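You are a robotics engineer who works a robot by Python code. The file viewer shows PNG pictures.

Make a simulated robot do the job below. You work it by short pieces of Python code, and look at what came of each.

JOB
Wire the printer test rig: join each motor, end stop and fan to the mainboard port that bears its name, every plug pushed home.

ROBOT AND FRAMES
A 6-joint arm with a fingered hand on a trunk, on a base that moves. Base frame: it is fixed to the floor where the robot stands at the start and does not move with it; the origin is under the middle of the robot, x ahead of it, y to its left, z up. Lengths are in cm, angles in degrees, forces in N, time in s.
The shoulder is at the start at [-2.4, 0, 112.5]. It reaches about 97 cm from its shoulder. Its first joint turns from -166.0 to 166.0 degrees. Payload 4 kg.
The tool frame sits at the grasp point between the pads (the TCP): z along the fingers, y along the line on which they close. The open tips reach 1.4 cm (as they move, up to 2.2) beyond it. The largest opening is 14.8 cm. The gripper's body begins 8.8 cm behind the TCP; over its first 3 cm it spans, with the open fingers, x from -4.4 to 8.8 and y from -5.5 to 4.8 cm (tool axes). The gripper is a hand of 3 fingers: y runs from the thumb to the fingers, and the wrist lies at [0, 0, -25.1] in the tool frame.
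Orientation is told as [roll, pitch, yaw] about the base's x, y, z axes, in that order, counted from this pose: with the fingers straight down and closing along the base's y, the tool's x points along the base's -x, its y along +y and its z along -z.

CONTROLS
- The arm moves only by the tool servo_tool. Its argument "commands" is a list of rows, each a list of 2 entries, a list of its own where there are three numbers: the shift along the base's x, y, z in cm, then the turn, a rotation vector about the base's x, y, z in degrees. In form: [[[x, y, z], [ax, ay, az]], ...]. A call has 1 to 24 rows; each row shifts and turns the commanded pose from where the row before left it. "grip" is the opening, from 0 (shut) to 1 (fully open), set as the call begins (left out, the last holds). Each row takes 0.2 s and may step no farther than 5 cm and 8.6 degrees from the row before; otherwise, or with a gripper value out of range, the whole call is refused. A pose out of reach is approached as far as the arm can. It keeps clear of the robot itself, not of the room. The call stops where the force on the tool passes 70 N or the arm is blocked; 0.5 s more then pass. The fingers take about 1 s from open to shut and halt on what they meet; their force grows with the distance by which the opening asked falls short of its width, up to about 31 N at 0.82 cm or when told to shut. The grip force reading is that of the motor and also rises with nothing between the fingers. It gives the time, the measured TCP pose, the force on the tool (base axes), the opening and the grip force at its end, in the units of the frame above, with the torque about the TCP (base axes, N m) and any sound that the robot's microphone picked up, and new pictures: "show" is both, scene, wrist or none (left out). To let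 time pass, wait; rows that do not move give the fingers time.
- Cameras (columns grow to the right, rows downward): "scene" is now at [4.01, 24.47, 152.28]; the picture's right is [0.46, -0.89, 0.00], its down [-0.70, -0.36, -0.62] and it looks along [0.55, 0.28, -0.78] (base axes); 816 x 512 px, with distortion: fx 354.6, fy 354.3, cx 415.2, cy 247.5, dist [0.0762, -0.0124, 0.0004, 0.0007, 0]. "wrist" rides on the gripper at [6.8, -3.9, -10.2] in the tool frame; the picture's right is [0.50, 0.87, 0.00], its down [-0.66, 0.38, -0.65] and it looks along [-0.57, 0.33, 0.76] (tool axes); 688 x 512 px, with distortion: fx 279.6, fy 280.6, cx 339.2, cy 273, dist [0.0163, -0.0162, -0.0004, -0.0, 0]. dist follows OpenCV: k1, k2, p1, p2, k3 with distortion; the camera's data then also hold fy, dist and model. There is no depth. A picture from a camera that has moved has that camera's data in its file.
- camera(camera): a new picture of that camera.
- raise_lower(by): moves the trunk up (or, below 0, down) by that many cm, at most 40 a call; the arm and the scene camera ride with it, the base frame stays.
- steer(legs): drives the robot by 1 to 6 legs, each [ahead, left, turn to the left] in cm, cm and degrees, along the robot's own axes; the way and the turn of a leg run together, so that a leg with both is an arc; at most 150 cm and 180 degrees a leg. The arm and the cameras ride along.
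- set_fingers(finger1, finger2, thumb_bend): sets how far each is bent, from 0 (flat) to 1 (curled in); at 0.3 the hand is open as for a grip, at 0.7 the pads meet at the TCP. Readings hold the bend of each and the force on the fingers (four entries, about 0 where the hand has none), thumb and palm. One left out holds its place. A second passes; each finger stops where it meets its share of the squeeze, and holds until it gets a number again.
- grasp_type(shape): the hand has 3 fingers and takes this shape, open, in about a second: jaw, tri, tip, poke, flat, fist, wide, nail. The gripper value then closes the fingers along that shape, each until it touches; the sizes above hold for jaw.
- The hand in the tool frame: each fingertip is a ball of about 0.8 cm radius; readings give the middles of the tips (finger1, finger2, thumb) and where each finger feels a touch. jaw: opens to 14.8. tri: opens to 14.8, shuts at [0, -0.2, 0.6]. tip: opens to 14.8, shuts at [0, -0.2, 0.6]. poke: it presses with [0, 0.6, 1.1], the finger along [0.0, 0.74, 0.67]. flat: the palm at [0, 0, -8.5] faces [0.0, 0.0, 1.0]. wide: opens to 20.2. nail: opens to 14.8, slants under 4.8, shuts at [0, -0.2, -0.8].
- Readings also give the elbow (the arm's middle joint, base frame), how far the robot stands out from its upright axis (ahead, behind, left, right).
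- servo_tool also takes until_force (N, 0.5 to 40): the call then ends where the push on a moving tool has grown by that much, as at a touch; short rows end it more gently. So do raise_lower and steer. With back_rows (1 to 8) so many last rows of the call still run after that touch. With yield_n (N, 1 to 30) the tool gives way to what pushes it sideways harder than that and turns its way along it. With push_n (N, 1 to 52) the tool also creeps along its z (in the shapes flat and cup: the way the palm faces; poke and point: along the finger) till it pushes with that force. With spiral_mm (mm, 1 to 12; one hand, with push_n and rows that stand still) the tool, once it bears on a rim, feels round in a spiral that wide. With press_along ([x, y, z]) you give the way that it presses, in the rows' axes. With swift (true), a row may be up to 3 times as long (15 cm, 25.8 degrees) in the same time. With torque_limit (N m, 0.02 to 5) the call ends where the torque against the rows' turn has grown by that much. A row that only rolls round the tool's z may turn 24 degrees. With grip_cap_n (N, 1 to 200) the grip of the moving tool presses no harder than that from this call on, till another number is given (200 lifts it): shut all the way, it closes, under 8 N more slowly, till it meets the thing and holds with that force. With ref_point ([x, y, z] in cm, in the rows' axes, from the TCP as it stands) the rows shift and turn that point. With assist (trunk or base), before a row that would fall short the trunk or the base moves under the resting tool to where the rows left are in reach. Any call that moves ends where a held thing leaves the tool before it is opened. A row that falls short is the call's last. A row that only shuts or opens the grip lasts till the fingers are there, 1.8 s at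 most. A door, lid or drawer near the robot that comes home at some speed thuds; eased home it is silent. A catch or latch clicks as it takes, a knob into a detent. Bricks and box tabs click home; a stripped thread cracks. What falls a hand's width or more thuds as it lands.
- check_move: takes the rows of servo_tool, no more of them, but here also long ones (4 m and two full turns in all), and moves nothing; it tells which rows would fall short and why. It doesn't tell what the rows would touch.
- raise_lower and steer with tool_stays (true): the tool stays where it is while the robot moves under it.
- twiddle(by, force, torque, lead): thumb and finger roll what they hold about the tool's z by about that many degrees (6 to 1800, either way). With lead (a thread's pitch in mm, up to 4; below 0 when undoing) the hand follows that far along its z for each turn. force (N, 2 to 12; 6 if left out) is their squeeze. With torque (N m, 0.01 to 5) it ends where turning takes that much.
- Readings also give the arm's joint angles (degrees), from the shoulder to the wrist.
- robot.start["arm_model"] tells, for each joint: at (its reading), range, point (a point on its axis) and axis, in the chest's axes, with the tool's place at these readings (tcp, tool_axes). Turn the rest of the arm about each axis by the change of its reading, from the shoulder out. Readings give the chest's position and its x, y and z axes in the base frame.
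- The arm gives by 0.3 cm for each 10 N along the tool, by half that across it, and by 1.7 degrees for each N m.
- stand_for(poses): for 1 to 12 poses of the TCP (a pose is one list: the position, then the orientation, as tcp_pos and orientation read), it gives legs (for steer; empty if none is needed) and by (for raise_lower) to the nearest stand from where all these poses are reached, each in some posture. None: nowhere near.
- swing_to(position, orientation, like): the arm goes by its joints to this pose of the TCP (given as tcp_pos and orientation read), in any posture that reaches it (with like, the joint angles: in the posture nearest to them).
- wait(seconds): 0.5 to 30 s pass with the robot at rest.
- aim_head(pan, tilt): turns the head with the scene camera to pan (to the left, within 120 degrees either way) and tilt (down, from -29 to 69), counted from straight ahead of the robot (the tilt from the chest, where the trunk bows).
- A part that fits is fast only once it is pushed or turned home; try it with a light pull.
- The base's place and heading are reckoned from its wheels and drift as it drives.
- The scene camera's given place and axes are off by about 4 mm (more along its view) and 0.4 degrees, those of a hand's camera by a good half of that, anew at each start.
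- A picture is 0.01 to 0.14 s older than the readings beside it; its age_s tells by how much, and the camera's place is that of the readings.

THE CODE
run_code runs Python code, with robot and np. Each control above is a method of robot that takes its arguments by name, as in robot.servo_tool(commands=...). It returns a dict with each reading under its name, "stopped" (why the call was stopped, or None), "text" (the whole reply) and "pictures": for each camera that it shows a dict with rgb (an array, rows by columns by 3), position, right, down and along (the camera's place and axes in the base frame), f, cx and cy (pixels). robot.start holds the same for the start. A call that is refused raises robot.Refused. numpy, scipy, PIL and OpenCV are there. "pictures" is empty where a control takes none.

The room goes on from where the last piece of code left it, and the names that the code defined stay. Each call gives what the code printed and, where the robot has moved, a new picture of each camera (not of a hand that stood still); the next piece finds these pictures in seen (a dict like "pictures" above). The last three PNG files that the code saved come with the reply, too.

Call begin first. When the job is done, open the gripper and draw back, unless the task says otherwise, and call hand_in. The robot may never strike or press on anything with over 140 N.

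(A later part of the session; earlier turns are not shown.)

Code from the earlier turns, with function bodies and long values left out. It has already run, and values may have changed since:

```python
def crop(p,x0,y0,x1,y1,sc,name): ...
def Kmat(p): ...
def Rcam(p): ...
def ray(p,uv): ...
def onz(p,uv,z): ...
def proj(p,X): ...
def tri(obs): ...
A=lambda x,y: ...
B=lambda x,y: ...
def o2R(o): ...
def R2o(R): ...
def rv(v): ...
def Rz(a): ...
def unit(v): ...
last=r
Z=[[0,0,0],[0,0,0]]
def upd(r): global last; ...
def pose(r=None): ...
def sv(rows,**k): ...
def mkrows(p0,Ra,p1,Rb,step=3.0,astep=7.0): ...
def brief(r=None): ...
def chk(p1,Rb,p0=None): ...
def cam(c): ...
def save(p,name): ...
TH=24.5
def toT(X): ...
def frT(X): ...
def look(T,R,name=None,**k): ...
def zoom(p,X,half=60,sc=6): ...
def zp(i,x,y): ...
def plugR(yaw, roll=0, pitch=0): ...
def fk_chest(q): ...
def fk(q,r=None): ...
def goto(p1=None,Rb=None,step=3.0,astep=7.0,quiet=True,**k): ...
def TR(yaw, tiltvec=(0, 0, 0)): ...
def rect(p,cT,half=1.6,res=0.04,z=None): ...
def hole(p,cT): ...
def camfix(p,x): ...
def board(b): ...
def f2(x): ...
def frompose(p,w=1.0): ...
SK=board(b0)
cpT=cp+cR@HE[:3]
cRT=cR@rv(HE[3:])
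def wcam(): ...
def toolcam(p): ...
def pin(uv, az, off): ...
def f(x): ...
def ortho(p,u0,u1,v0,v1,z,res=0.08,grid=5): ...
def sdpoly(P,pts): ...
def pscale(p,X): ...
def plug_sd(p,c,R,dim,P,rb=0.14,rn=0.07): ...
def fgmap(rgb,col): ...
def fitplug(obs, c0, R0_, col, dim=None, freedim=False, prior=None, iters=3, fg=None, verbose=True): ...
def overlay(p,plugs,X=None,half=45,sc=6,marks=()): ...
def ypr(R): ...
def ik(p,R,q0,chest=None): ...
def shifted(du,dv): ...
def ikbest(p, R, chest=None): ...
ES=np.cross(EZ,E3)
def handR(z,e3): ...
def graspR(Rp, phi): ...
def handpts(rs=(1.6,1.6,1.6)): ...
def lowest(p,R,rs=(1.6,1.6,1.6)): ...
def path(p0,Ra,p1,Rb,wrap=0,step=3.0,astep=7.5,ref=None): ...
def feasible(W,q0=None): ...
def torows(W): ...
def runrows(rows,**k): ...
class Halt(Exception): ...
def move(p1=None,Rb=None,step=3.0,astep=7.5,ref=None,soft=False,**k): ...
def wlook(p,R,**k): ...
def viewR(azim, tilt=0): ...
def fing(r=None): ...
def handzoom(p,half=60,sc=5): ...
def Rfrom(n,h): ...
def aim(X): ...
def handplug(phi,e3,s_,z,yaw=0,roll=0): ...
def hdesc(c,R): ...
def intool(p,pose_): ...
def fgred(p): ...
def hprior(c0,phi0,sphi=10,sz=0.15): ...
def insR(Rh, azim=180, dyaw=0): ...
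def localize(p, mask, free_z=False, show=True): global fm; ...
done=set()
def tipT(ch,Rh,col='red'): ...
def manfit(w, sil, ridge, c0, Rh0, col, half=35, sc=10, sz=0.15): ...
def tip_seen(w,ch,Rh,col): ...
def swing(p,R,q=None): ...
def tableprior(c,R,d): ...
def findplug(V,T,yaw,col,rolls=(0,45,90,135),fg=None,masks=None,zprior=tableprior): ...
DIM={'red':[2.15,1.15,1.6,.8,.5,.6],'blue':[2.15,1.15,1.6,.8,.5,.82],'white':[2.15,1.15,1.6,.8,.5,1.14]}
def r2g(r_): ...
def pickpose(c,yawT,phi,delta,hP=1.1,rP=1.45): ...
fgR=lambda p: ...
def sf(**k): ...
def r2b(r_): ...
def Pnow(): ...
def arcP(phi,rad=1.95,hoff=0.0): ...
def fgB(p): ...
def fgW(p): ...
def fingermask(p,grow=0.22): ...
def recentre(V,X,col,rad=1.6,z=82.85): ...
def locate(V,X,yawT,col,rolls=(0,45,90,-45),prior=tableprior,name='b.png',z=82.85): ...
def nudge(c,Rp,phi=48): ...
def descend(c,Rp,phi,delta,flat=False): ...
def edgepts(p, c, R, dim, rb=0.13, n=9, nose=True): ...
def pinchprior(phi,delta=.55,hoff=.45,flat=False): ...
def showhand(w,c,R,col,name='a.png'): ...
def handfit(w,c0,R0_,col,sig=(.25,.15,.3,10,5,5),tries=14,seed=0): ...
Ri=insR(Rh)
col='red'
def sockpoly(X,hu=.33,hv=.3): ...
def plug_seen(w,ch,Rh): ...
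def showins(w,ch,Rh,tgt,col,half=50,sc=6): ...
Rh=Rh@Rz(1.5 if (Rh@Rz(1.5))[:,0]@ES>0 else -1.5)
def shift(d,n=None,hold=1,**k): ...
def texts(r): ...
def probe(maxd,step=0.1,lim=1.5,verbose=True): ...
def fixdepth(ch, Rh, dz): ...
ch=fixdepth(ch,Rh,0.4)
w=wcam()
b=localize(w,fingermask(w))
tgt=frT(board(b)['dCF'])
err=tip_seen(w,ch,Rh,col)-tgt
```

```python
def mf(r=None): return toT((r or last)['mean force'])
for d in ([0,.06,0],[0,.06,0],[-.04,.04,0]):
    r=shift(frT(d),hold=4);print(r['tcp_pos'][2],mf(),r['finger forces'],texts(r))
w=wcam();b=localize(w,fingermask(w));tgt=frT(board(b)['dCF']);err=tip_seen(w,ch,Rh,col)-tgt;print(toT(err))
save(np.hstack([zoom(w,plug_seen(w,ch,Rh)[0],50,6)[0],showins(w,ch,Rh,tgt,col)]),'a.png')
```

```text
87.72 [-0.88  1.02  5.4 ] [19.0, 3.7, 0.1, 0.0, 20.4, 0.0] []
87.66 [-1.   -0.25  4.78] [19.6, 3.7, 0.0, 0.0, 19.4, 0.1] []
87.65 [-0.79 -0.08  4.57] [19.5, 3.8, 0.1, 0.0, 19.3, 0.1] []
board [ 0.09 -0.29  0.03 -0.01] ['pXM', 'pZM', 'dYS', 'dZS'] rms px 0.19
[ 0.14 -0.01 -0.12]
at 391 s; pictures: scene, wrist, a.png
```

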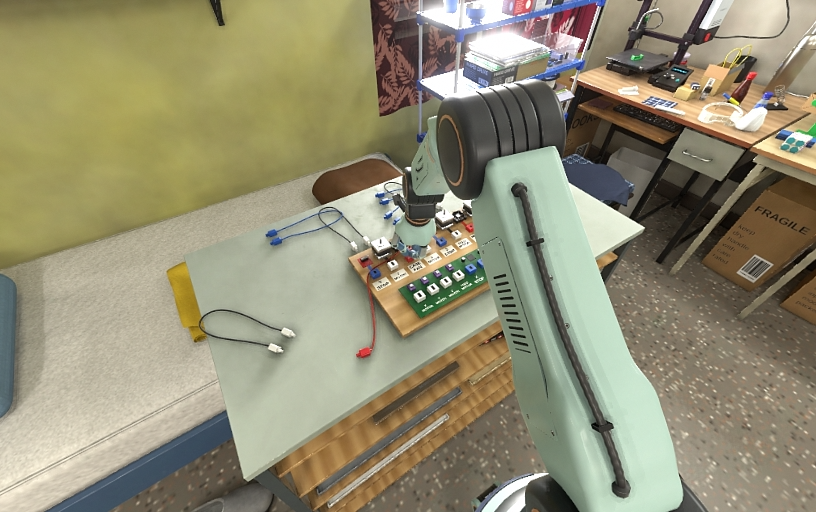

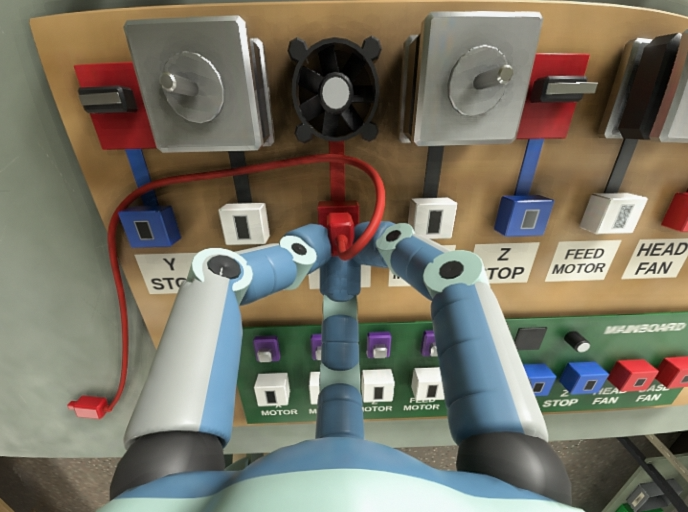

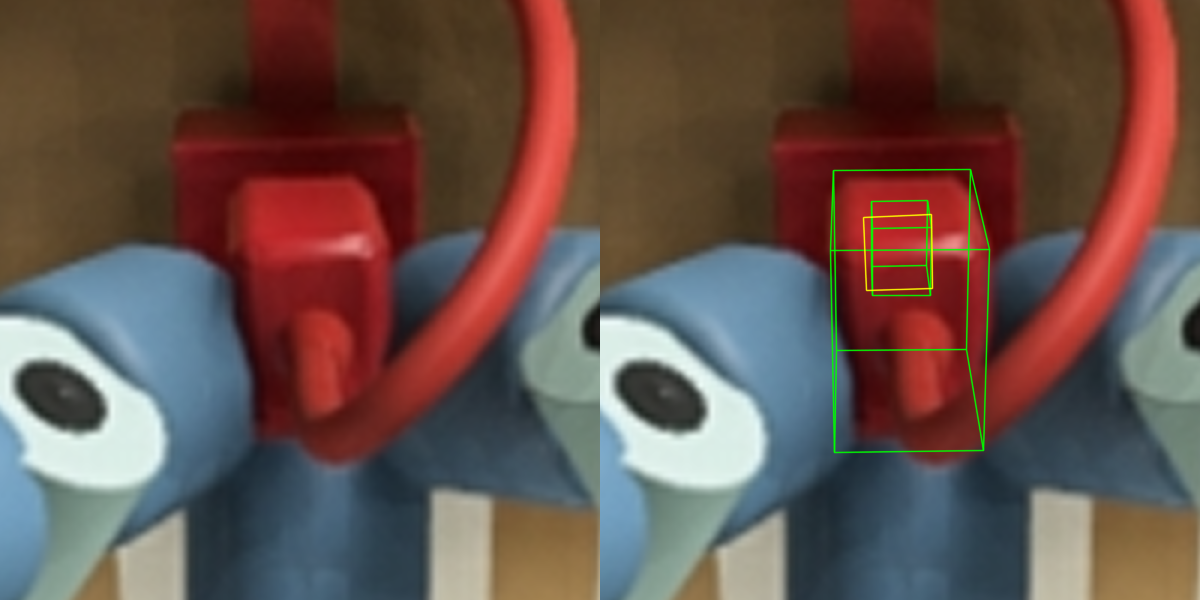

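```python
r=shift(frT([-.1,0,0]),hold=4);print(r['tcp_pos'][2],mf(),r['finger forces'],texts(r))
d,F=probe(0.8,lim=13)
fing()
w=wcam();b=localize(w,fingermask(w));tgt=frT(board(b)['dCF']);err=tip_seen(w,ch,Rh,col)-tgt;print(toT(err))
save(np.hstack([zoom(w,plug_seen(w,ch,Rh)[0],50,6)[0],showins(w,ch,Rh,tgt,col)]),'a.png')
```

```text
87.65 [-0.33 -0.21  2.91] [19.0, 2.5, 0.0, 0.0, 18.8, 0.0] []
0.1 87.52 [-0.11  0.95  5.25] [18.7, 3.2, 0.1, 0.0, 19.6, 0.1] []
0.2 87.49 [-0.57  0.65  5.81] [18.9, 3.4, 0.0, 0.0, 19.6, 0.1] []
0.3 87.59 [-0.28  0.2   6.86] [19.4, 3.5, 0.0, 0.1, 19.5, 0.0] []
0.4 87.4 [-0.54  0.16  8.22] [19.7, 3.5, 0.0, 0.0, 19.9, 0.0] []
0.5 87.4 [-0.55  0.28  7.97] [19.6, 3.5, 0.0, 0.0, 19.8, 0.0] []
0.6 87.4 [-1.11  0.35  9.33] [19.8, 3.7, 0.0, 0.0, 20.4, 0.0] []
0.7 87.07 [-0.69 -0.62  6.74] [19.9, 3.6, 0.0, 0.0, 19.4, 0.0] ['heard: snap']
0.8 87.0 [-0.43 -0.85  7.2 ] [20.3, 3.4, 0.1, 0.1, 19.2, 0.0] []
tips(e3,s,z) [[-0.65, -1.1, 0.62], [0.23, -0.0, 0.29], [-0.57, 1.07, 0.48]] touch [[-0.54, -0.67, 0.65], [-0.42, -0.06, 0.5], [-0.51, 0.52, 0.62]] ff [20.3, 3.4, 0.1, 0.1, 19.2, 0.0] gf 15.3 F [0.1, -1.3, 6.7]
board [ 0.07 -0.32  0.11 -0.05] ['pXM', 'pZM', 'dYS', 'dZS'] rms px 0.29
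[ 0.01  0.01 -0.73]
at 403 s; pictures: scene, wrist, a.png
```

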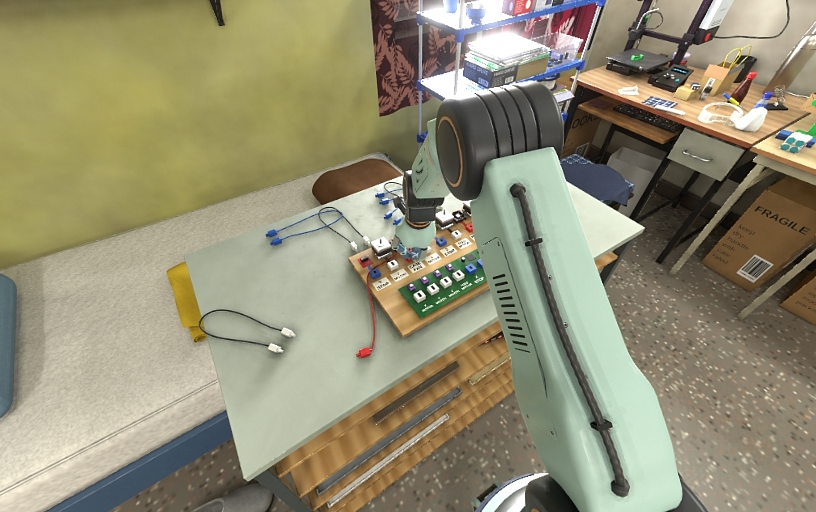

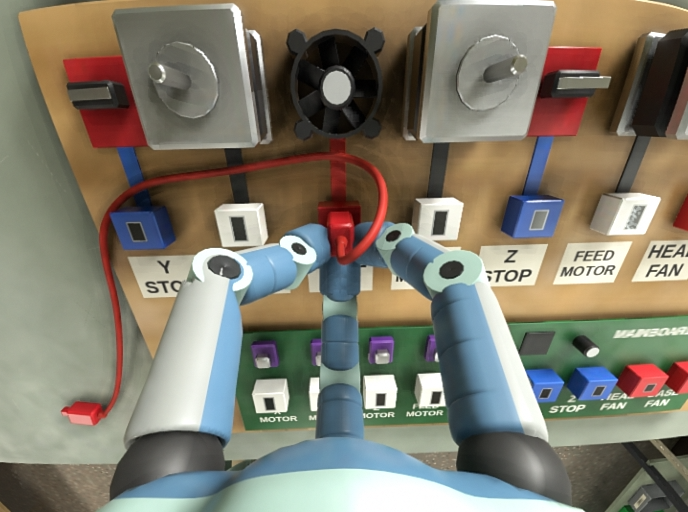

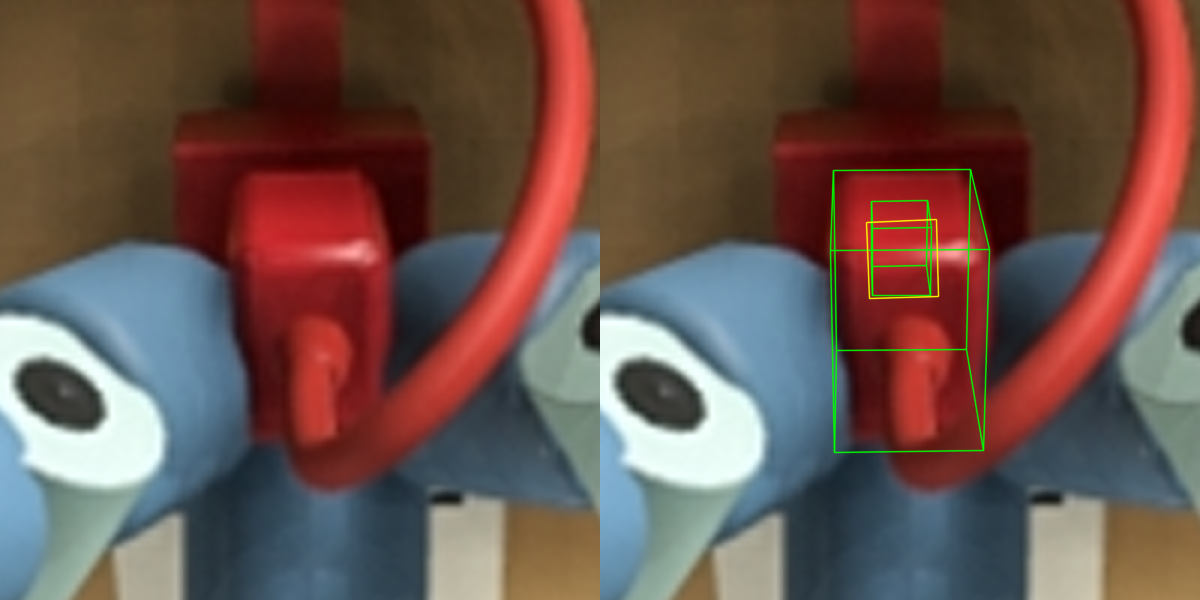

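```python
d,F=probe(0.4,lim=11)
for i in range(10):
    r=shift([0,0,.1],hold=3);print('up',r['tcp_pos'][2],mf(),texts(r))
    if mf()[2]<-2: break
shift([0,0,-.12])
sv([Z]*4,grip=r2g(2.0),grip_cap_n=200);fing()
sv([[[0,0,.7],[0,0,0]]]*5+[Z]);brief()
w=wcam();save(zoom(w,tgt,80,5)[0],'a.png')
```

```text
0.1 86.98 [-0.32 -2.73  9.89] [21.3, 3.7, 0.0, 0.0, 18.7, 0.0] []
0.2 86.96 [-0.05 -1.35 11.81] [21.0, 3.7, 0.0, 0.0, 19.6, 0.1] []
up 86.97 [-1.08 -0.06 10.36] []
up 86.98 [-1.26  0.49  8.19] []
up 86.98 [-1.04  0.64  6.63] []
up 86.98 [-1.1   0.51  6.68] []
up 86.99 [-0.71  0.27  4.27] []
up 87.01 [0.71 2.07 2.6 ] []
up 87.03 [0.34 0.78 0.59] []
up 87.15 [ 0.07  0.46 -2.06] []
tips(e3,s,z) [[-1.02, -1.78, 0.6], [1.95, -0.02, 0.64], [-1.1, 1.82, 0.62]] touch [] ff [0.1, 0.1, 0.0, 0.0, 0.0, 0.0] gf 0.2 F [0.2, -0.3, 0.2]
t 420.2 p [46.04, 53.73, 90.61] o [-5.5, 12.0, 172.3] F [-0.1, 0.3, -0.8] w 2.55 ff [0.0, 0.1, 0.0, 0.1, 0.0, 0.0] J [17.8, 36.3, 0.0, 91.8, 8.4, 31.9, 98.3]
at 420 s; pictures: scene, wrist, a.png
```

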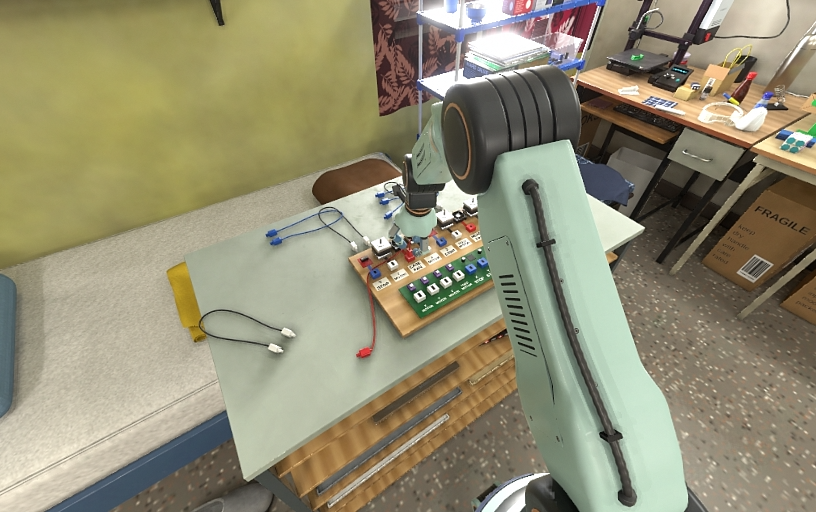

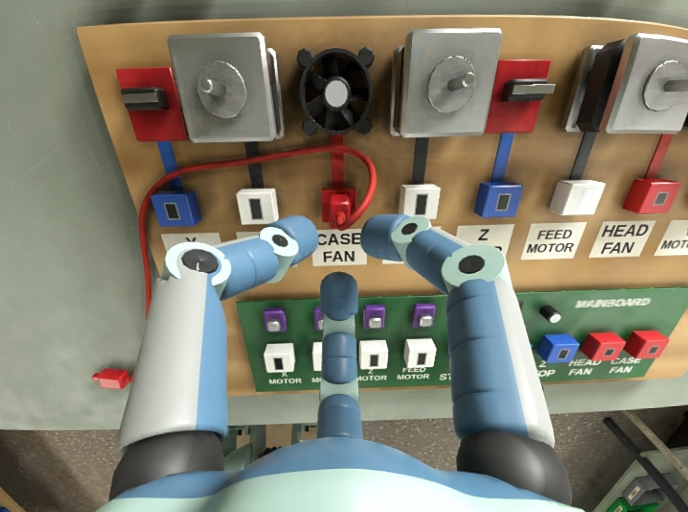

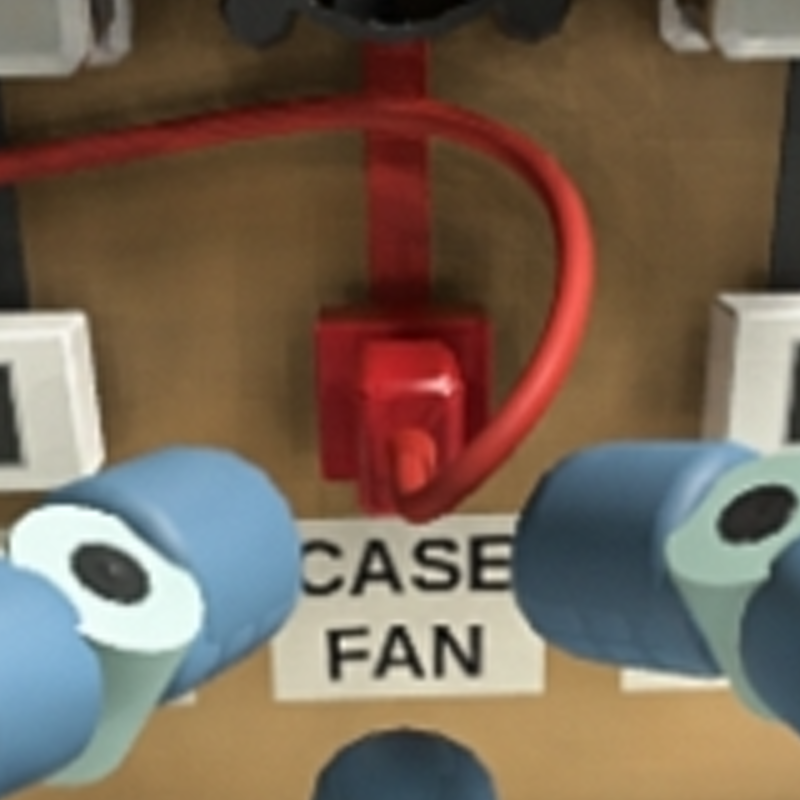

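```python
done.add('dCF');b0=b.copy();b0[[2,8]]=[85.69,85.11];SK=board(b0)
sv([[[0,0,1.5],[0,0,0]]]*3)
v0=wlook(frT([60,34,97]),viewR(130,20));save(zoom(v0,tgt,45,8)[0],'a.png')
V=[wlook(frT([49.5,52,89]),viewR(az,0)) for az in (150,230)]
c2,Rp2=locate(V,frT([48.5,52.5,82.8]),90,'red')
```

```text
plug [48.93 52.13 82.49] ypr [78.65 -0.03 90.  ] [(89, 0.099), (-90, 0.099), (23, 0.174), (51, 0.18)]
at 430 s; pictures: scene, wrist, a.png, b.png
```

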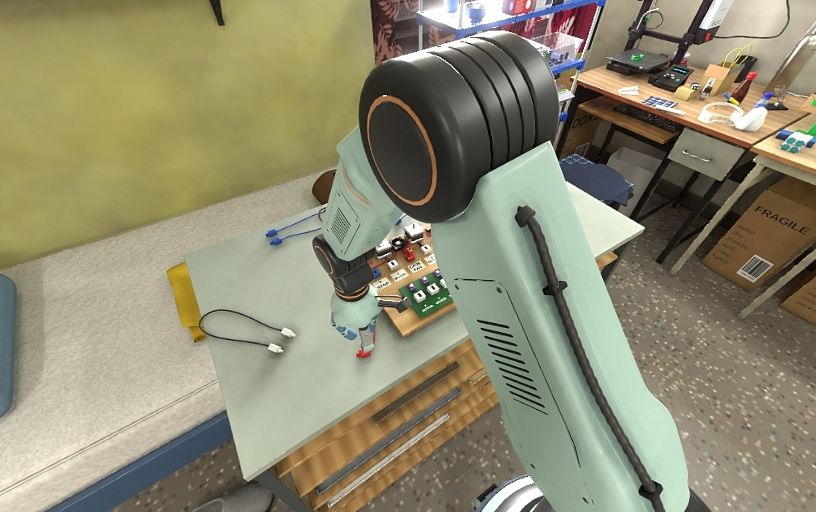

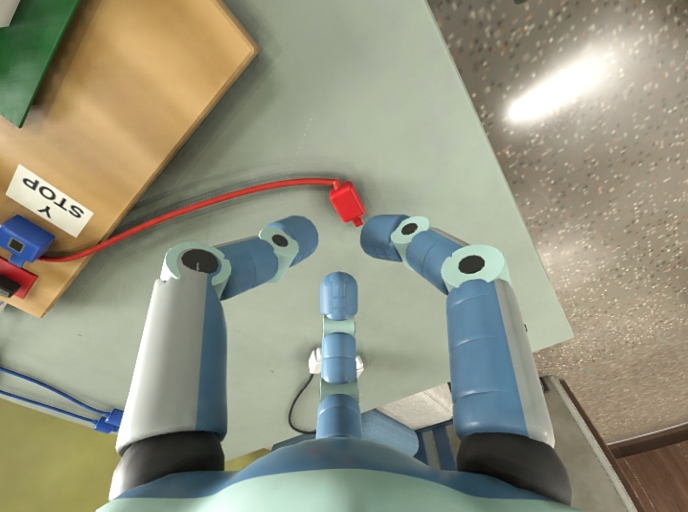

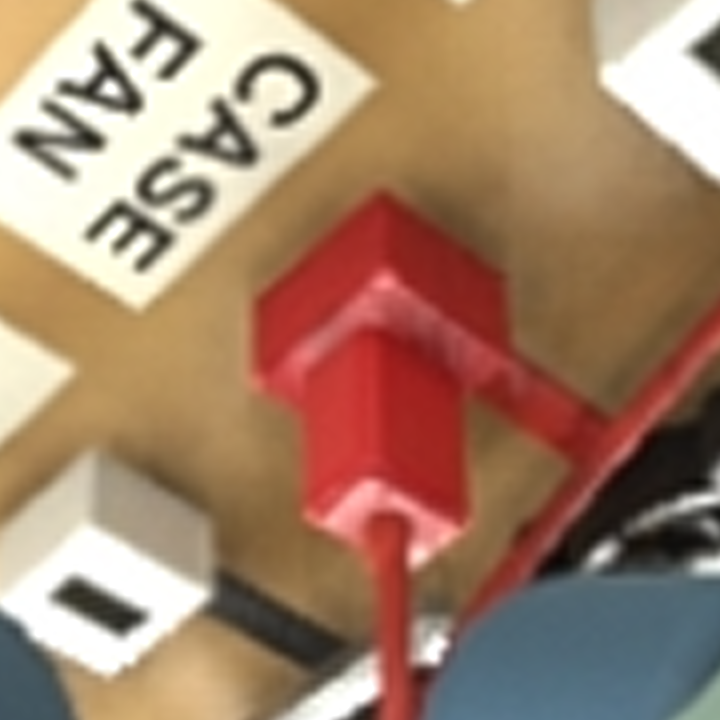

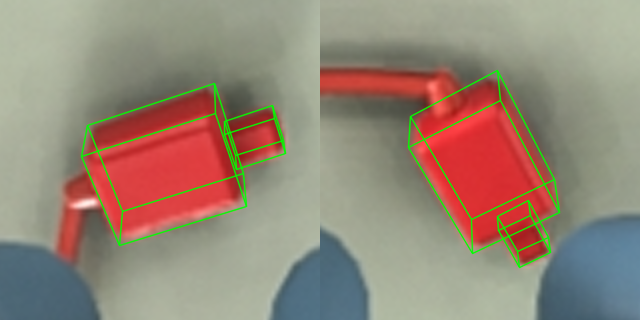

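```python
def drive(du,dv,**k):
    hd=last['robot x, y, heading'][2];d=Rz(-hd)@frT([du,dv,0])
    r=upd(robot.steer(legs=[[float(d[0]),float(d[1]),float(TH+b0[3]-hd)]],**k));x=r['robot x, y, heading'];print('base',toT([x[0],x[1],0])[:2],x[2],r['stopped'])
move(frT([49,56,98]),viewR(230,0));drive(0,-17)
V=[wlook(frT([48.5,53.5,88.5]),viewR(az,0)) for az in (180,240)]
c2,Rp2=locate(V,c2,79,'red',rolls=(90,))
def grab(c,Rp,phi=45,delta=0.5,press=7):
    flat=abs(ypr(Rp)[2])>50;descend(c,Rp,phi,delta,flat);bc=0.651 if flat else 0.665
    g=[wcam()];sf(finger1=bc,thumb_bend=bc);fing()
    sv([[[0,0,-.1],[0,0,0]]]*9,until_force=press);sv([Z]*2);fing();g.append(wcam())
    sf(finger1=bc+.018,thumb_bend=bc+.018);fing()
    sv([[[0,0,.2],[0,0,0]]]*4+[[[0,0,.6],[0,0,0]]]*3+[Z]);fing();g.append(wcam())
    save(np.hstack([handzoom(q,45,4) for q in g]),'a.png');return flat
flat=grab(c2,Rp2,46,0.5)
```

```text
base [ 7.4  29.94] 23.9 None
plug [48.77 52.35 82.26] ypr [ 79.04   0.01 -89.53] [(90, 0.139)]
down at [ 0.19 -0.23  0.2 ] [0.0, 0.1, 0.0, 0.0, 1.6, 0.1]
tips(e3,s,z) [[-0.83, -1.56, 0.63], [3.19, -0.03, 0.52], [-0.85, 1.41, 0.62]] touch [[-0.89, -0.9, 0.56], None, [-0.75, 0.71, 0.61]] ff [1.3, 0.0, 0.0, 0.1, 1.2, 0.0] gf 0.8 F [-0.3, 0.3, 0.2]
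tips(e3,s,z) [[-1.04, -1.55, 0.54], [3.19, -0.03, 0.52], [-1.02, 1.79, 0.56]] touch [None, None, [-1.56, 1.71, 1.52]] ff [0.1, 0.0, 0.0, 0.0, 5.0, 0.0] gf 2.5 F [1.0, -1.8, 5.9]
tips(e3,s,z) [[-1.03, -0.68, 0.49], [3.19, -0.03, 0.52], [-1.21, 2.02, 0.32]] touch [[-1.12, -0.04, 0.4], None, [-1.31, 1.63, 0.67]] ff [6.9, 0.1, 0.0, 0.0, 9.9, 0.0] gf 8.5 F [-0.3, 1.9, 3.2]
tips(e3,s,z) [[-0.85, -1.51, 0.55], [3.19, -0.03, 0.52], [-1.05, 1.82, 0.3]] touch [] ff [0.0, 0.0, 0.1, 0.0, 0.0, 0.0] gf 0.0 F [-0.3, 0.6, 0.0]
at 459 s; pictures: scene, wrist, b.png, a.png
```

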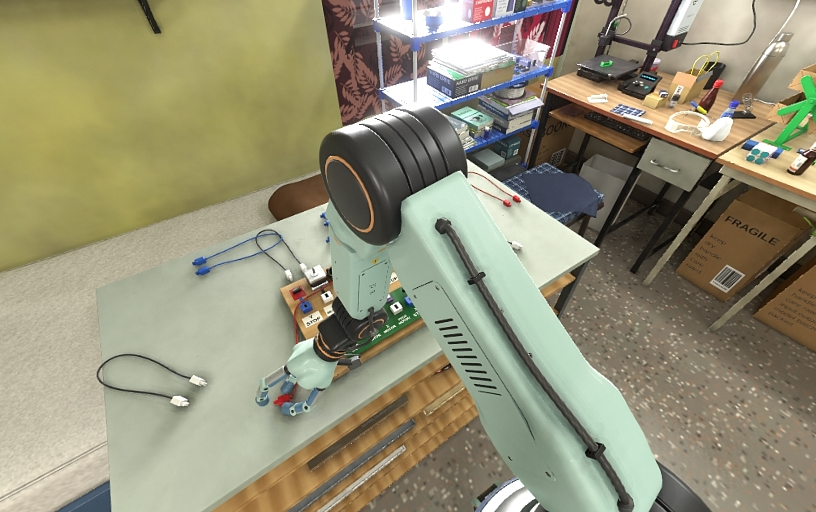

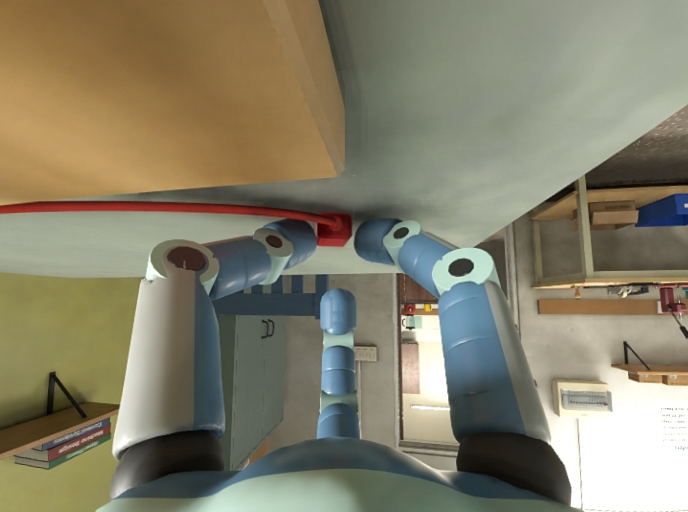

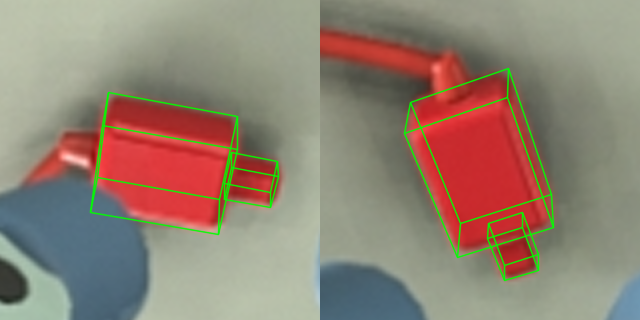

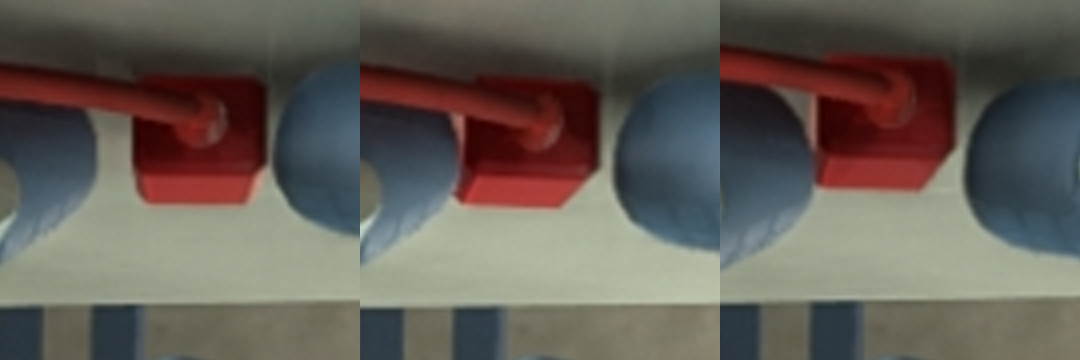

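```python
print(last['text'])
sf(finger1=0.61,thumb_bend=0.61)
shift([0,0,3.5]);va=wcam()
vb=wlook(frT([49,53.5,88.5]),viewR(200,0))
c2,Rp2=locate([va,vb],c2,79,'red',rolls=(90,))
```

```text
clock: 458.6
tcp_pos: [22.79, 67.09, 84.37]
orientation: [25.6, -36.7, 64.8]
contact_force: [-0.3, 0.6, 0.0]
wrist_torque: [0.03, -0.03, -0.03]
gripper_width: 1.81
finger_force: 0.0
shape: fingers
bend: [0.65, 0.57, 0.6]
finger forces: [0.0, 0.0, 0.1, 0.0, 0.0, 0.0]
fingertips: [[1.49, 0.88, 0.55], [-2.75, 1.62, 0.52], [0.0, -2.1, 0.3]]
joint angles: [-7.4, 39.0, 0.0, 121.6, 95.1, 40.3, 137.1]
elbow: [17.78, 44.27, 135.78]
joints allow a turn about the tool's z of: [30.0, -310.0]
trunk travel left (down, up): [-27.4, 4.3]
robot x, y, heading: [-5.7, 30.34, 23.9]
stands out: [46.5, 27.8, 36.0, 26.0]
chest position: [-10.55, 27.79, 113.02]
chest axes: [[0.9049, 0.4044, -0.1332], [-0.408, 0.913, 0.0], [0.1216, 0.0544, 0.9911]]
head pan, tilt: [-34.1, 45.7]
stopped in row 3: the held thing left the tool; the commanded pose is now the measured one
plug [49.03 51.83 82.5 ] ypr [ 72.98  -2.07 -89.61] [(90, 0.18)]
at 470 s; pictures: scene, wrist, b.png
```

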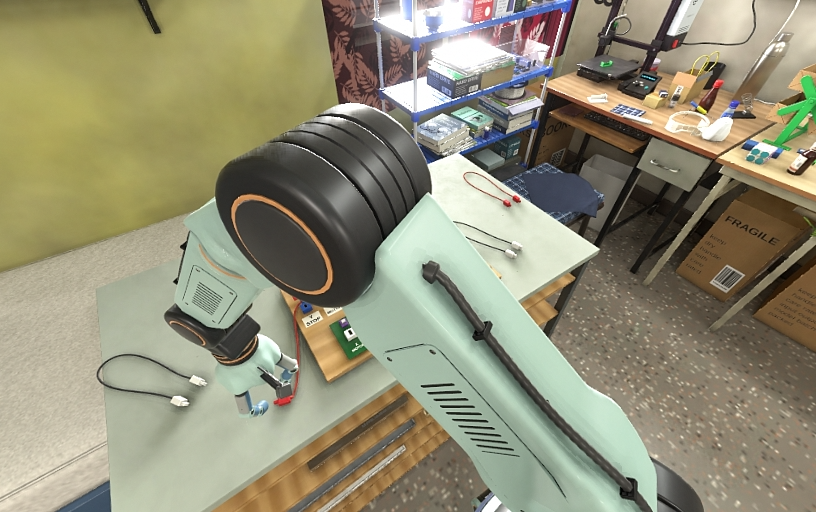

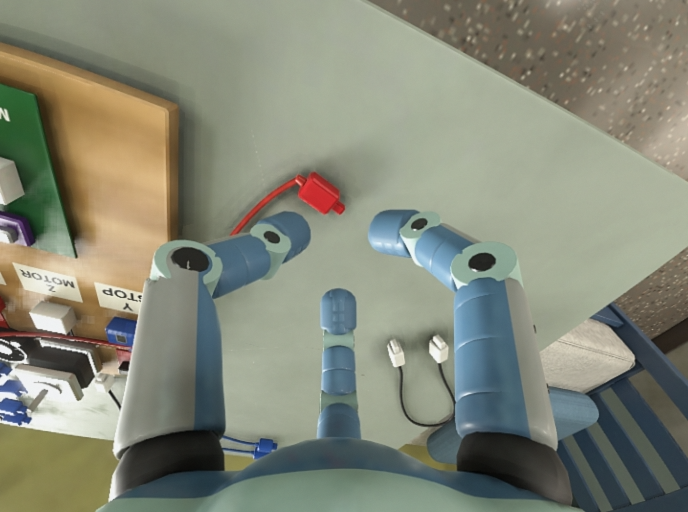

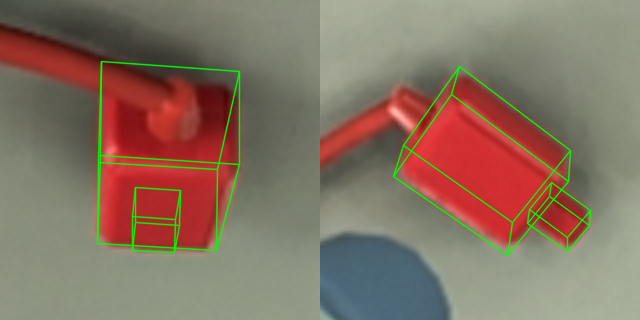

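```python
def descend(c,Rp,phi,delta,flat=False,f2=0.58):
    p,R,Rq=pickpose(c,ypr(Rp)[0],phi,delta,1.1,1.75 if flat else 1.5)
    b=0.612 if flat else 0.625
    sf(finger1=b,thumb_bend=b,finger2=f2)
    move(p+[0,0,3.5],R);move(p+[0,0,.8],R,step=.7)
    b=0.632 if flat else 0.647
    sf(finger1=b,thumb_bend=b)
    p0=pose()[0];sv([[((p-p0)*[1,1,0]).tolist(),[0,0,0]]]+[[[0,0,-.1],[0,0,0]]]*13,until_force=1.0)
    print('down at',toT(pose()[0]-p));fing()
def grab(c,Rp,phi=45,delta=0.5,f2=0.58,sq=0.014):
    flat=abs(ypr(Rp)[2])>50;descend(c,Rp,phi,delta,flat,f2);bc=0.651 if flat else 0.665
    sv([[[0,0,.03],[0,0,0]],Z])
    g=[wcam()];sf(finger1=bc,thumb_bend=bc);fing();g.append(wcam())
    sf(finger1=bc+sq,thumb_bend=bc+sq);fing()
    r=sv([[[0,0,.2],[0,0,0]]]*2+[[[0,0,.6],[0,0,0]]]*3+[Z]);fing();g.append(wcam());print(r['stopped'])
    save(np.hstack([handzoom(q,45,4) for q in g]),'a.png');return flat
flat=grab(c2,Rp2,58,0.45,f2=0.05)
```

```text
down at [-0.01 -0.26 -0.09]
tips(e3,s,z) [[-1.08, -1.8, 0.66], [10.97, 0.0, -1.09], [-1.13, 1.84, 0.51]] touch [] ff [0.0, 0.0, 0.0, 0.0, 0.1, 0.1] gf 0.3 F [0.9, -0.1, 0.1]
tips(e3,s,z) [[-0.9, -1.52, 0.53], [10.97, 0.0, -1.09], [-0.84, 1.45, 0.61]] touch [[-0.87, -0.83, 0.48], None, [-0.77, 0.84, 0.46]] ff [1.2, 0.0, 0.0, 0.0, 1.2, 0.0] gf 1.3 F [-0.5, -0.4, -0.5]
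tips(e3,s,z) [[-0.76, -1.52, 0.73], [10.97, 0.0, -1.09], [-0.6, 1.16, 0.73]] touch [[-0.82, -0.97, 0.68], None, [-0.65, 0.59, 0.71]] ff [4.1, 0.1, 0.0, 0.0, 4.1, 0.1] gf 4.2 F [0.5, 0.9, 1.1]
tips(e3,s,z) [[-0.87, -1.61, 0.68], [10.97, 0.0, -1.09], [-0.6, 1.16, 0.73]] touch [[-0.84, -0.98, 0.68], None, [-0.81, 0.54, 0.73]] ff [4.1, 0.1, 0.0, 0.0, 4.0, 0.0] gf 3.7 F [0.2, -0.1, 0.4]
None
at 489 s; pictures: scene, wrist, a.png
```

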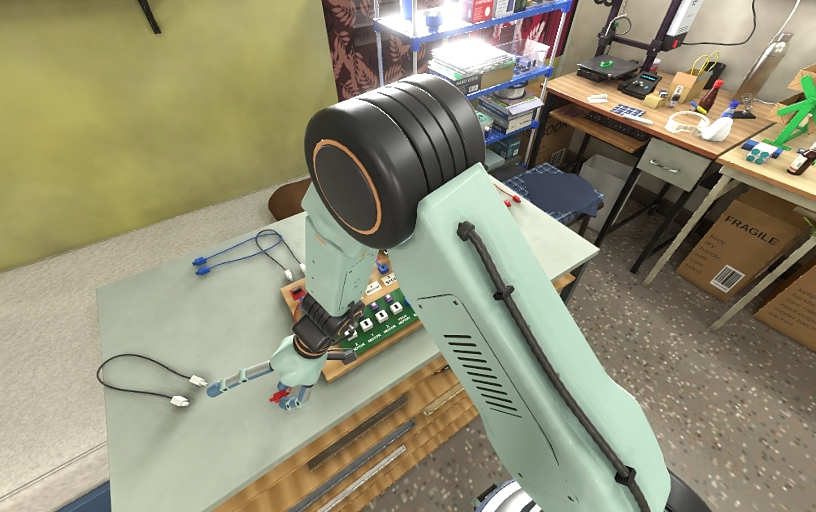

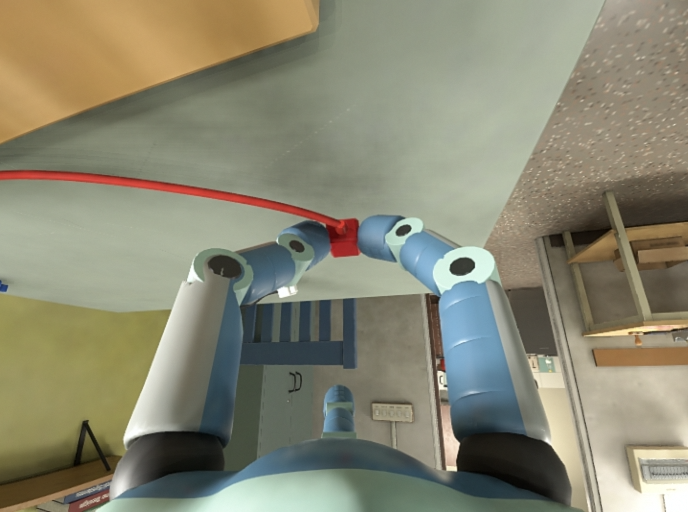

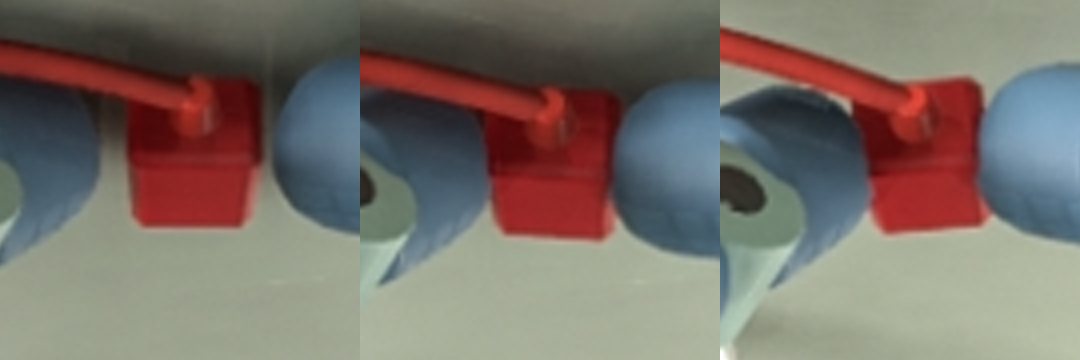

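```python
def boardpt(u,v,z): # nominal board coordinates -> base, with the latest board estimate
    d=np.array([u-52.92,v-19.69,0]);return frT(np.array([b0[0],b0[1],z])+Rz(b0[3]+0.49)@d)
def pivot(E,az,phi0,phi1=-6,ell=2.3,depth=0.45,pre=True):
    # E: point on the wall's top edge, az: azimuth of the wall's outward normal
    Rw=viewR(az,0);n=frT([np.cos(np.radians(az)),np.sin(np.radians(az)),0]);Pt=Pnow();k=np.array([0,0,1.])
    s0,c0=np.sin(np.radians(phi0)),np.cos(np.radians(phi0))
    P=E+n*(ell*s0+0.8)+k*(ell*c0-depth)
    move(P+k*2.5+n*.5-Rw@Pt,Rw,step=1.5,astep=5);move(P-Rw@Pt,Rw,step=.7);g=[wcam()]
    r=sv([[(-n*.1).tolist(),[0,0,0]]]*16,until_force=0.8);print('wall at',round(float((pose()[0]+Rw@Pt-E)@n),2),'expected',round(ell*s0,2),bool(r['stopped']))
    if not r['stopped']: raise Halt('no wall')
    N=int(np.ceil((phi0-phi1)/8));ph=np.radians(np.linspace(phi0,phi1,N+1));out=[]
    for a,b in zip(ph,ph[1:]):
        d=ell*(n*(np.sin(b)-np.sin(a))+k*(np.cos(b)-np.cos(a))*0.9)
        r=sv([[(d/2).tolist(),[0,0,0]]]*2+[Z]*2);F=np.array(r['mean force']);out.append((round(float(F@n),1),round(float(F[2]),1),r['finger forces'][0]))
        if np.linalg.norm(F)>7 or r['stopped']: print('abort',r['stopped']);break
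    print(out);g.append(wcam());shift(n*1.5+k*.3);shift(n*2.5+k*1);g.append(wcam());fing()
    save(np.hstack([handzoom(q,45,4) for q in g]),'b.png');return g[-1]
move(pose()[0]+[0,0,5],step=1.5)
move(frT([55,51,91]),viewR(0,0),step=1.5,astep=6);brief()
w=wcam();b=localize(w,fingermask(w))
if b is not None: b0[[0,1,3]]=b[[0,1,3]]
w=pivot(boardpt(60,43.6,83.8),90,58)
```

```text
Traceback (most recent call last):
  File "code66", line 19, in <module>
    move(pose()[0]+[0,0,5],step=1.5)
    ~~~~^^^^^^^^^^^^^^^^^^^^^^^^^^^^
  File "code22", line 39, in move
    raise Halt('infeasible %s'%why)
Halt: infeasible [('joint', 6, array([-14.,  25.,   0., 123.,  74.,  27., 171.])), ('joint', 6, array([-13.,  32.,   0., 122.,  87.,  26., 172.]))]
at 489 s; pictures: none, as the robot has not moved
```

```python
move(frT([50,52.5,89]),viewR(295,25),step=1.0,astep=6);brief()
move(frT([55,51,91]),viewR(10,0),step=1.5,astep=6);brief();fing()
w=wcam();b=localize(w,fingermask(w))
if b is not None: b0[[0,1,3]]=b[[0,1,3]]
w=pivot(boardpt(60,43.6,83.8),90,58)
```

```text
Traceback (most recent call last):
  File "code67", line 2, in <module>
    move(frT([50,52.5,89]),viewR(295,25),step=1.0,astep=6);brief()
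    ~~~~^^^^^^^^^^^^^^^^^^^^^^^^^^^^^^^^^^^^^^^^^^^^^^^^^^
  File "code22", line 39, in move
    raise Halt('infeasible %s'%why)
Halt: infeasible [('joint', 6, array([-14.,  32.,   0., 115.,  59.,  30., 172.])), ('joint', 6, array([-13.,  32.,   0., 121.,  84.,  26., 172.]))]
at 489 s; pictures: none, as the robot has not moved
```

```python
move(frT([49.5,52.5,88]),viewR(330,32),step=1.0,astep=6);brief()
move(frT([55,51,91]),viewR(10,0),step=1.5,astep=6);brief();fing()
w=wcam();b=localize(w,fingermask(w))
if b is not None: b0[[0,1,3]]=b[[0,1,3]]
w=pivot(boardpt(60,43.6,83.8),90,58)
```

```text
Traceback (most recent call last):
  File "code68", line 2, in <module>
    move(frT([49.5,52.5,88]),viewR(330,32),step=1.0,astep=6);brief()
    ~~~~^^^^^^^^^^^^^^^^^^^^^^^^^^^^^^^^^^^^^^^^^^^^^^^^^^^^
  File "code22", line 39, in move
    raise Halt('infeasible %s'%why)
Halt: infeasible [('joint', 6, array([-14.,  34.,   0., 113.,  53.,  32., 172.])), ('joint', 6, array([-13.,  32.,   0., 121.,  82.,  26., 174.]))]
at 489 s; pictures: none, as the robot has not moved
```

```python
p_,R_=pose()
move(p_+[0,0,3.5],R_@Rz(-75),step=1.0,astep=6);brief()
move(frT([55,51,91]),viewR(10,0),step=1.5,astep=6);brief();fing()
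w=wcam();b=localize(w,fingermask(w))
if b is not None: b0[[0,1,3]]=b[[0,1,3]]
w=pivot(boardpt(60,43.6,83.8),90,58)
```

```text
t 491.9 p [23.31, 67.4, 89.93] o [-24.2, -22.2, 147.3] F [-0.4, -0.7, -0.1] w 1.27 ff [4.1, 0.0, 0.0, 0.0, 4.1, 0.0] J [-13.2, 26.6, 0.0, 122.8, 77.9, 26.7, 91.9]  
t 494.1 p [28.71, 69.14, 90.97] o [0.1, 0.1, -175.8] F [0.8, 0.4, -0.3] w 1.26 ff [4.0, 0.0, 0.0, 0.1, 4.1, 0.0] J [-24.0, 34.0, 0.0, 95.0, -4.6, 44.1, 137.0]  
tips(e3,s,z) [[-0.87, -1.61, 0.68], [10.97, 0.0, -1.09], [-0.6, 1.16, 0.73]] touch [[-0.93, -0.97, 0.64], None, [-0.75, 0.55, 0.69]] ff [4.0, 0.0, 0.0, 0.1, 4.1, 0.0] gf 4.1 F [0.8, 0.4, -0.3]
few holes [('pYM', array([595.72, 275.49]))]
wall at 1.98 expected 1.95 True
abort stopped in row 4: the held thing left the tool; the commanded pose is now the measured one
[(1.1, 0.1, 4.1), (1.0, 0.1, 4.1), (1.5, 0.2, 4.1), (0.4, 0.1, 0.0)]
tips(e3,s,z) [[-0.69, -1.29, 0.59], [10.97, 0.0, -1.09], [-0.85, 1.44, 0.57]] touch [] ff [0.0, 0.0, 0.0, 0.0, 0.1, 0.0] gf 0.0 F [-0.2, 0.1, 0.9]
at 508 s; pictures: scene, wrist, b.png
```

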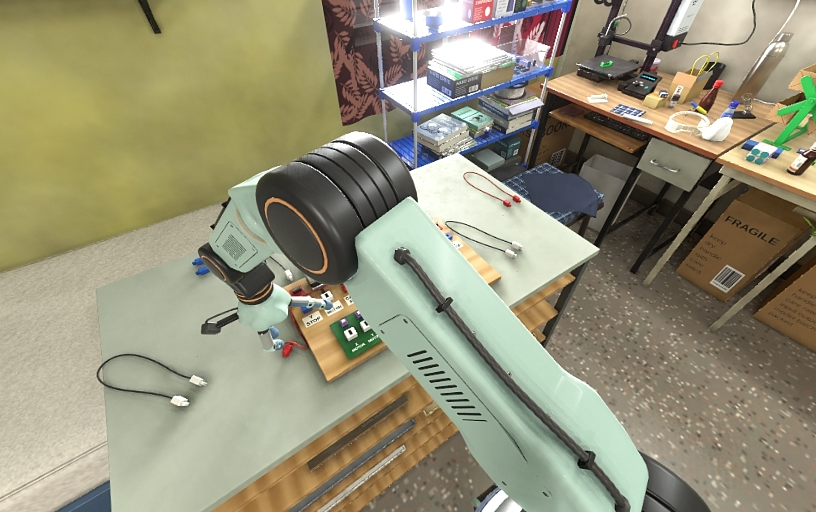

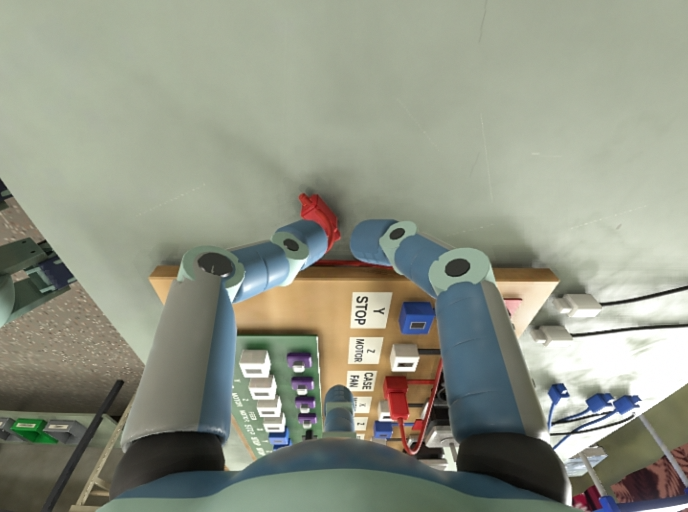

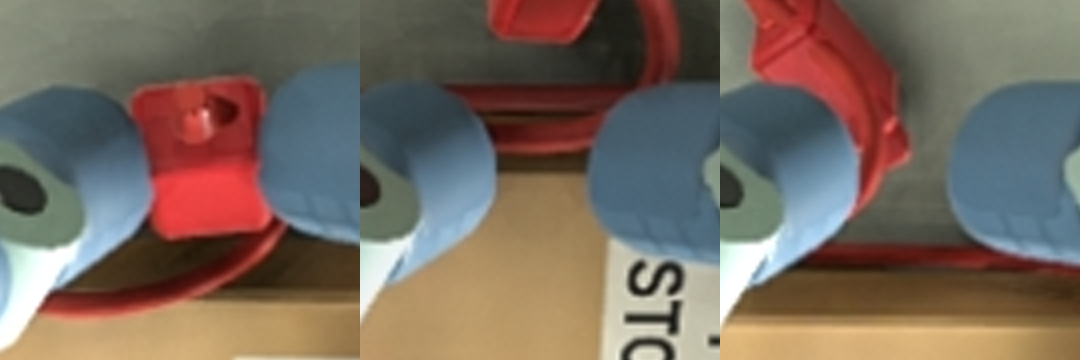

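```python
shift([0,0,4]);sf(finger1=0.55,thumb_bend=0.55,finger2=0.55)
V=[wlook(frT([57.5,47.5,90]),viewR(az,0)) for az in (120,50)]
save(np.hstack([ortho(v,50,68,38,56,82.8,0.03,2) for v in V]),'a.png')
```

```text
at 514 s; pictures: scene, wrist, a.png
```

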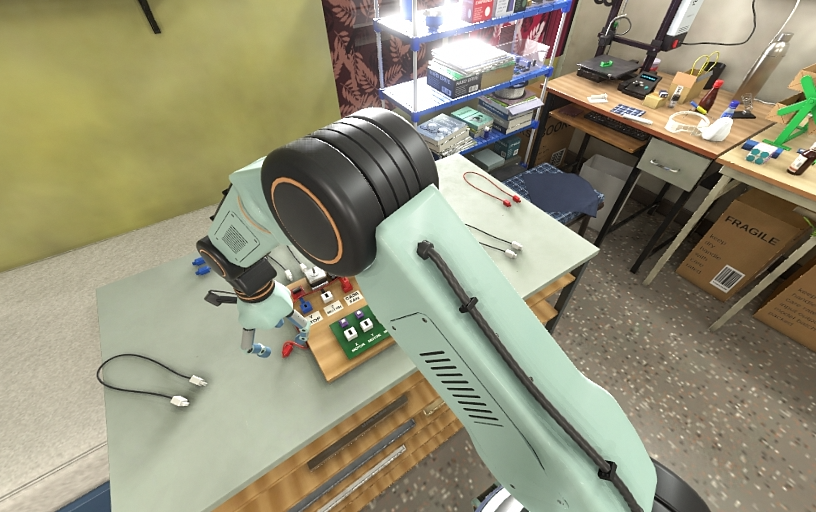

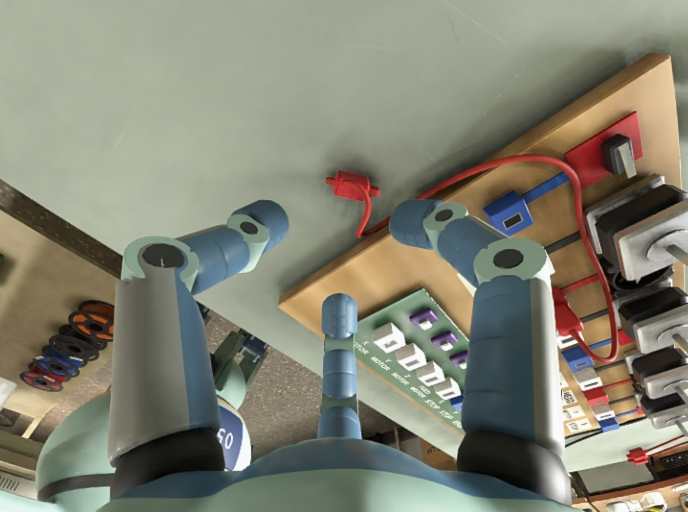

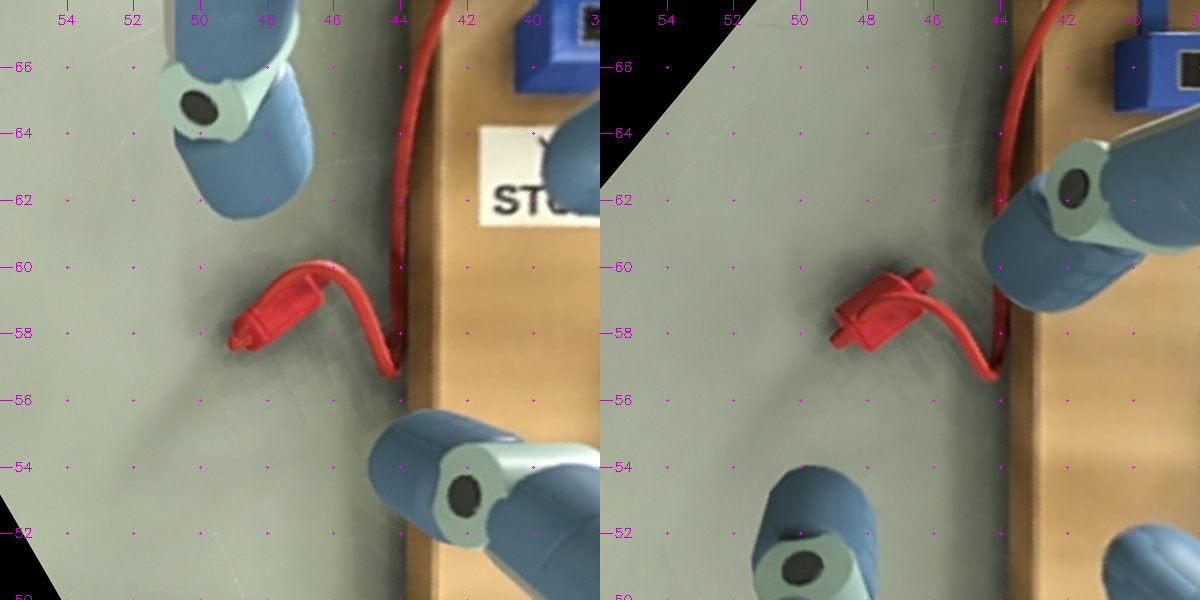

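```python
V.append(wlook(frT([58.5,48,89]),viewR(190,0)))
c2,Rp2=locate(V,frT([58.7,47.5,82.8]),-55,'red',rolls=(0,45,90,-45))
```

```text
plug [58.71 47.67 82.89] ypr [-53.65   2.5   -6.18] [(-6, 0.299), (-37, 0.358), (87, 0.358), (87, 0.367)]
at 518 s; pictures: scene, wrist, b.png
```

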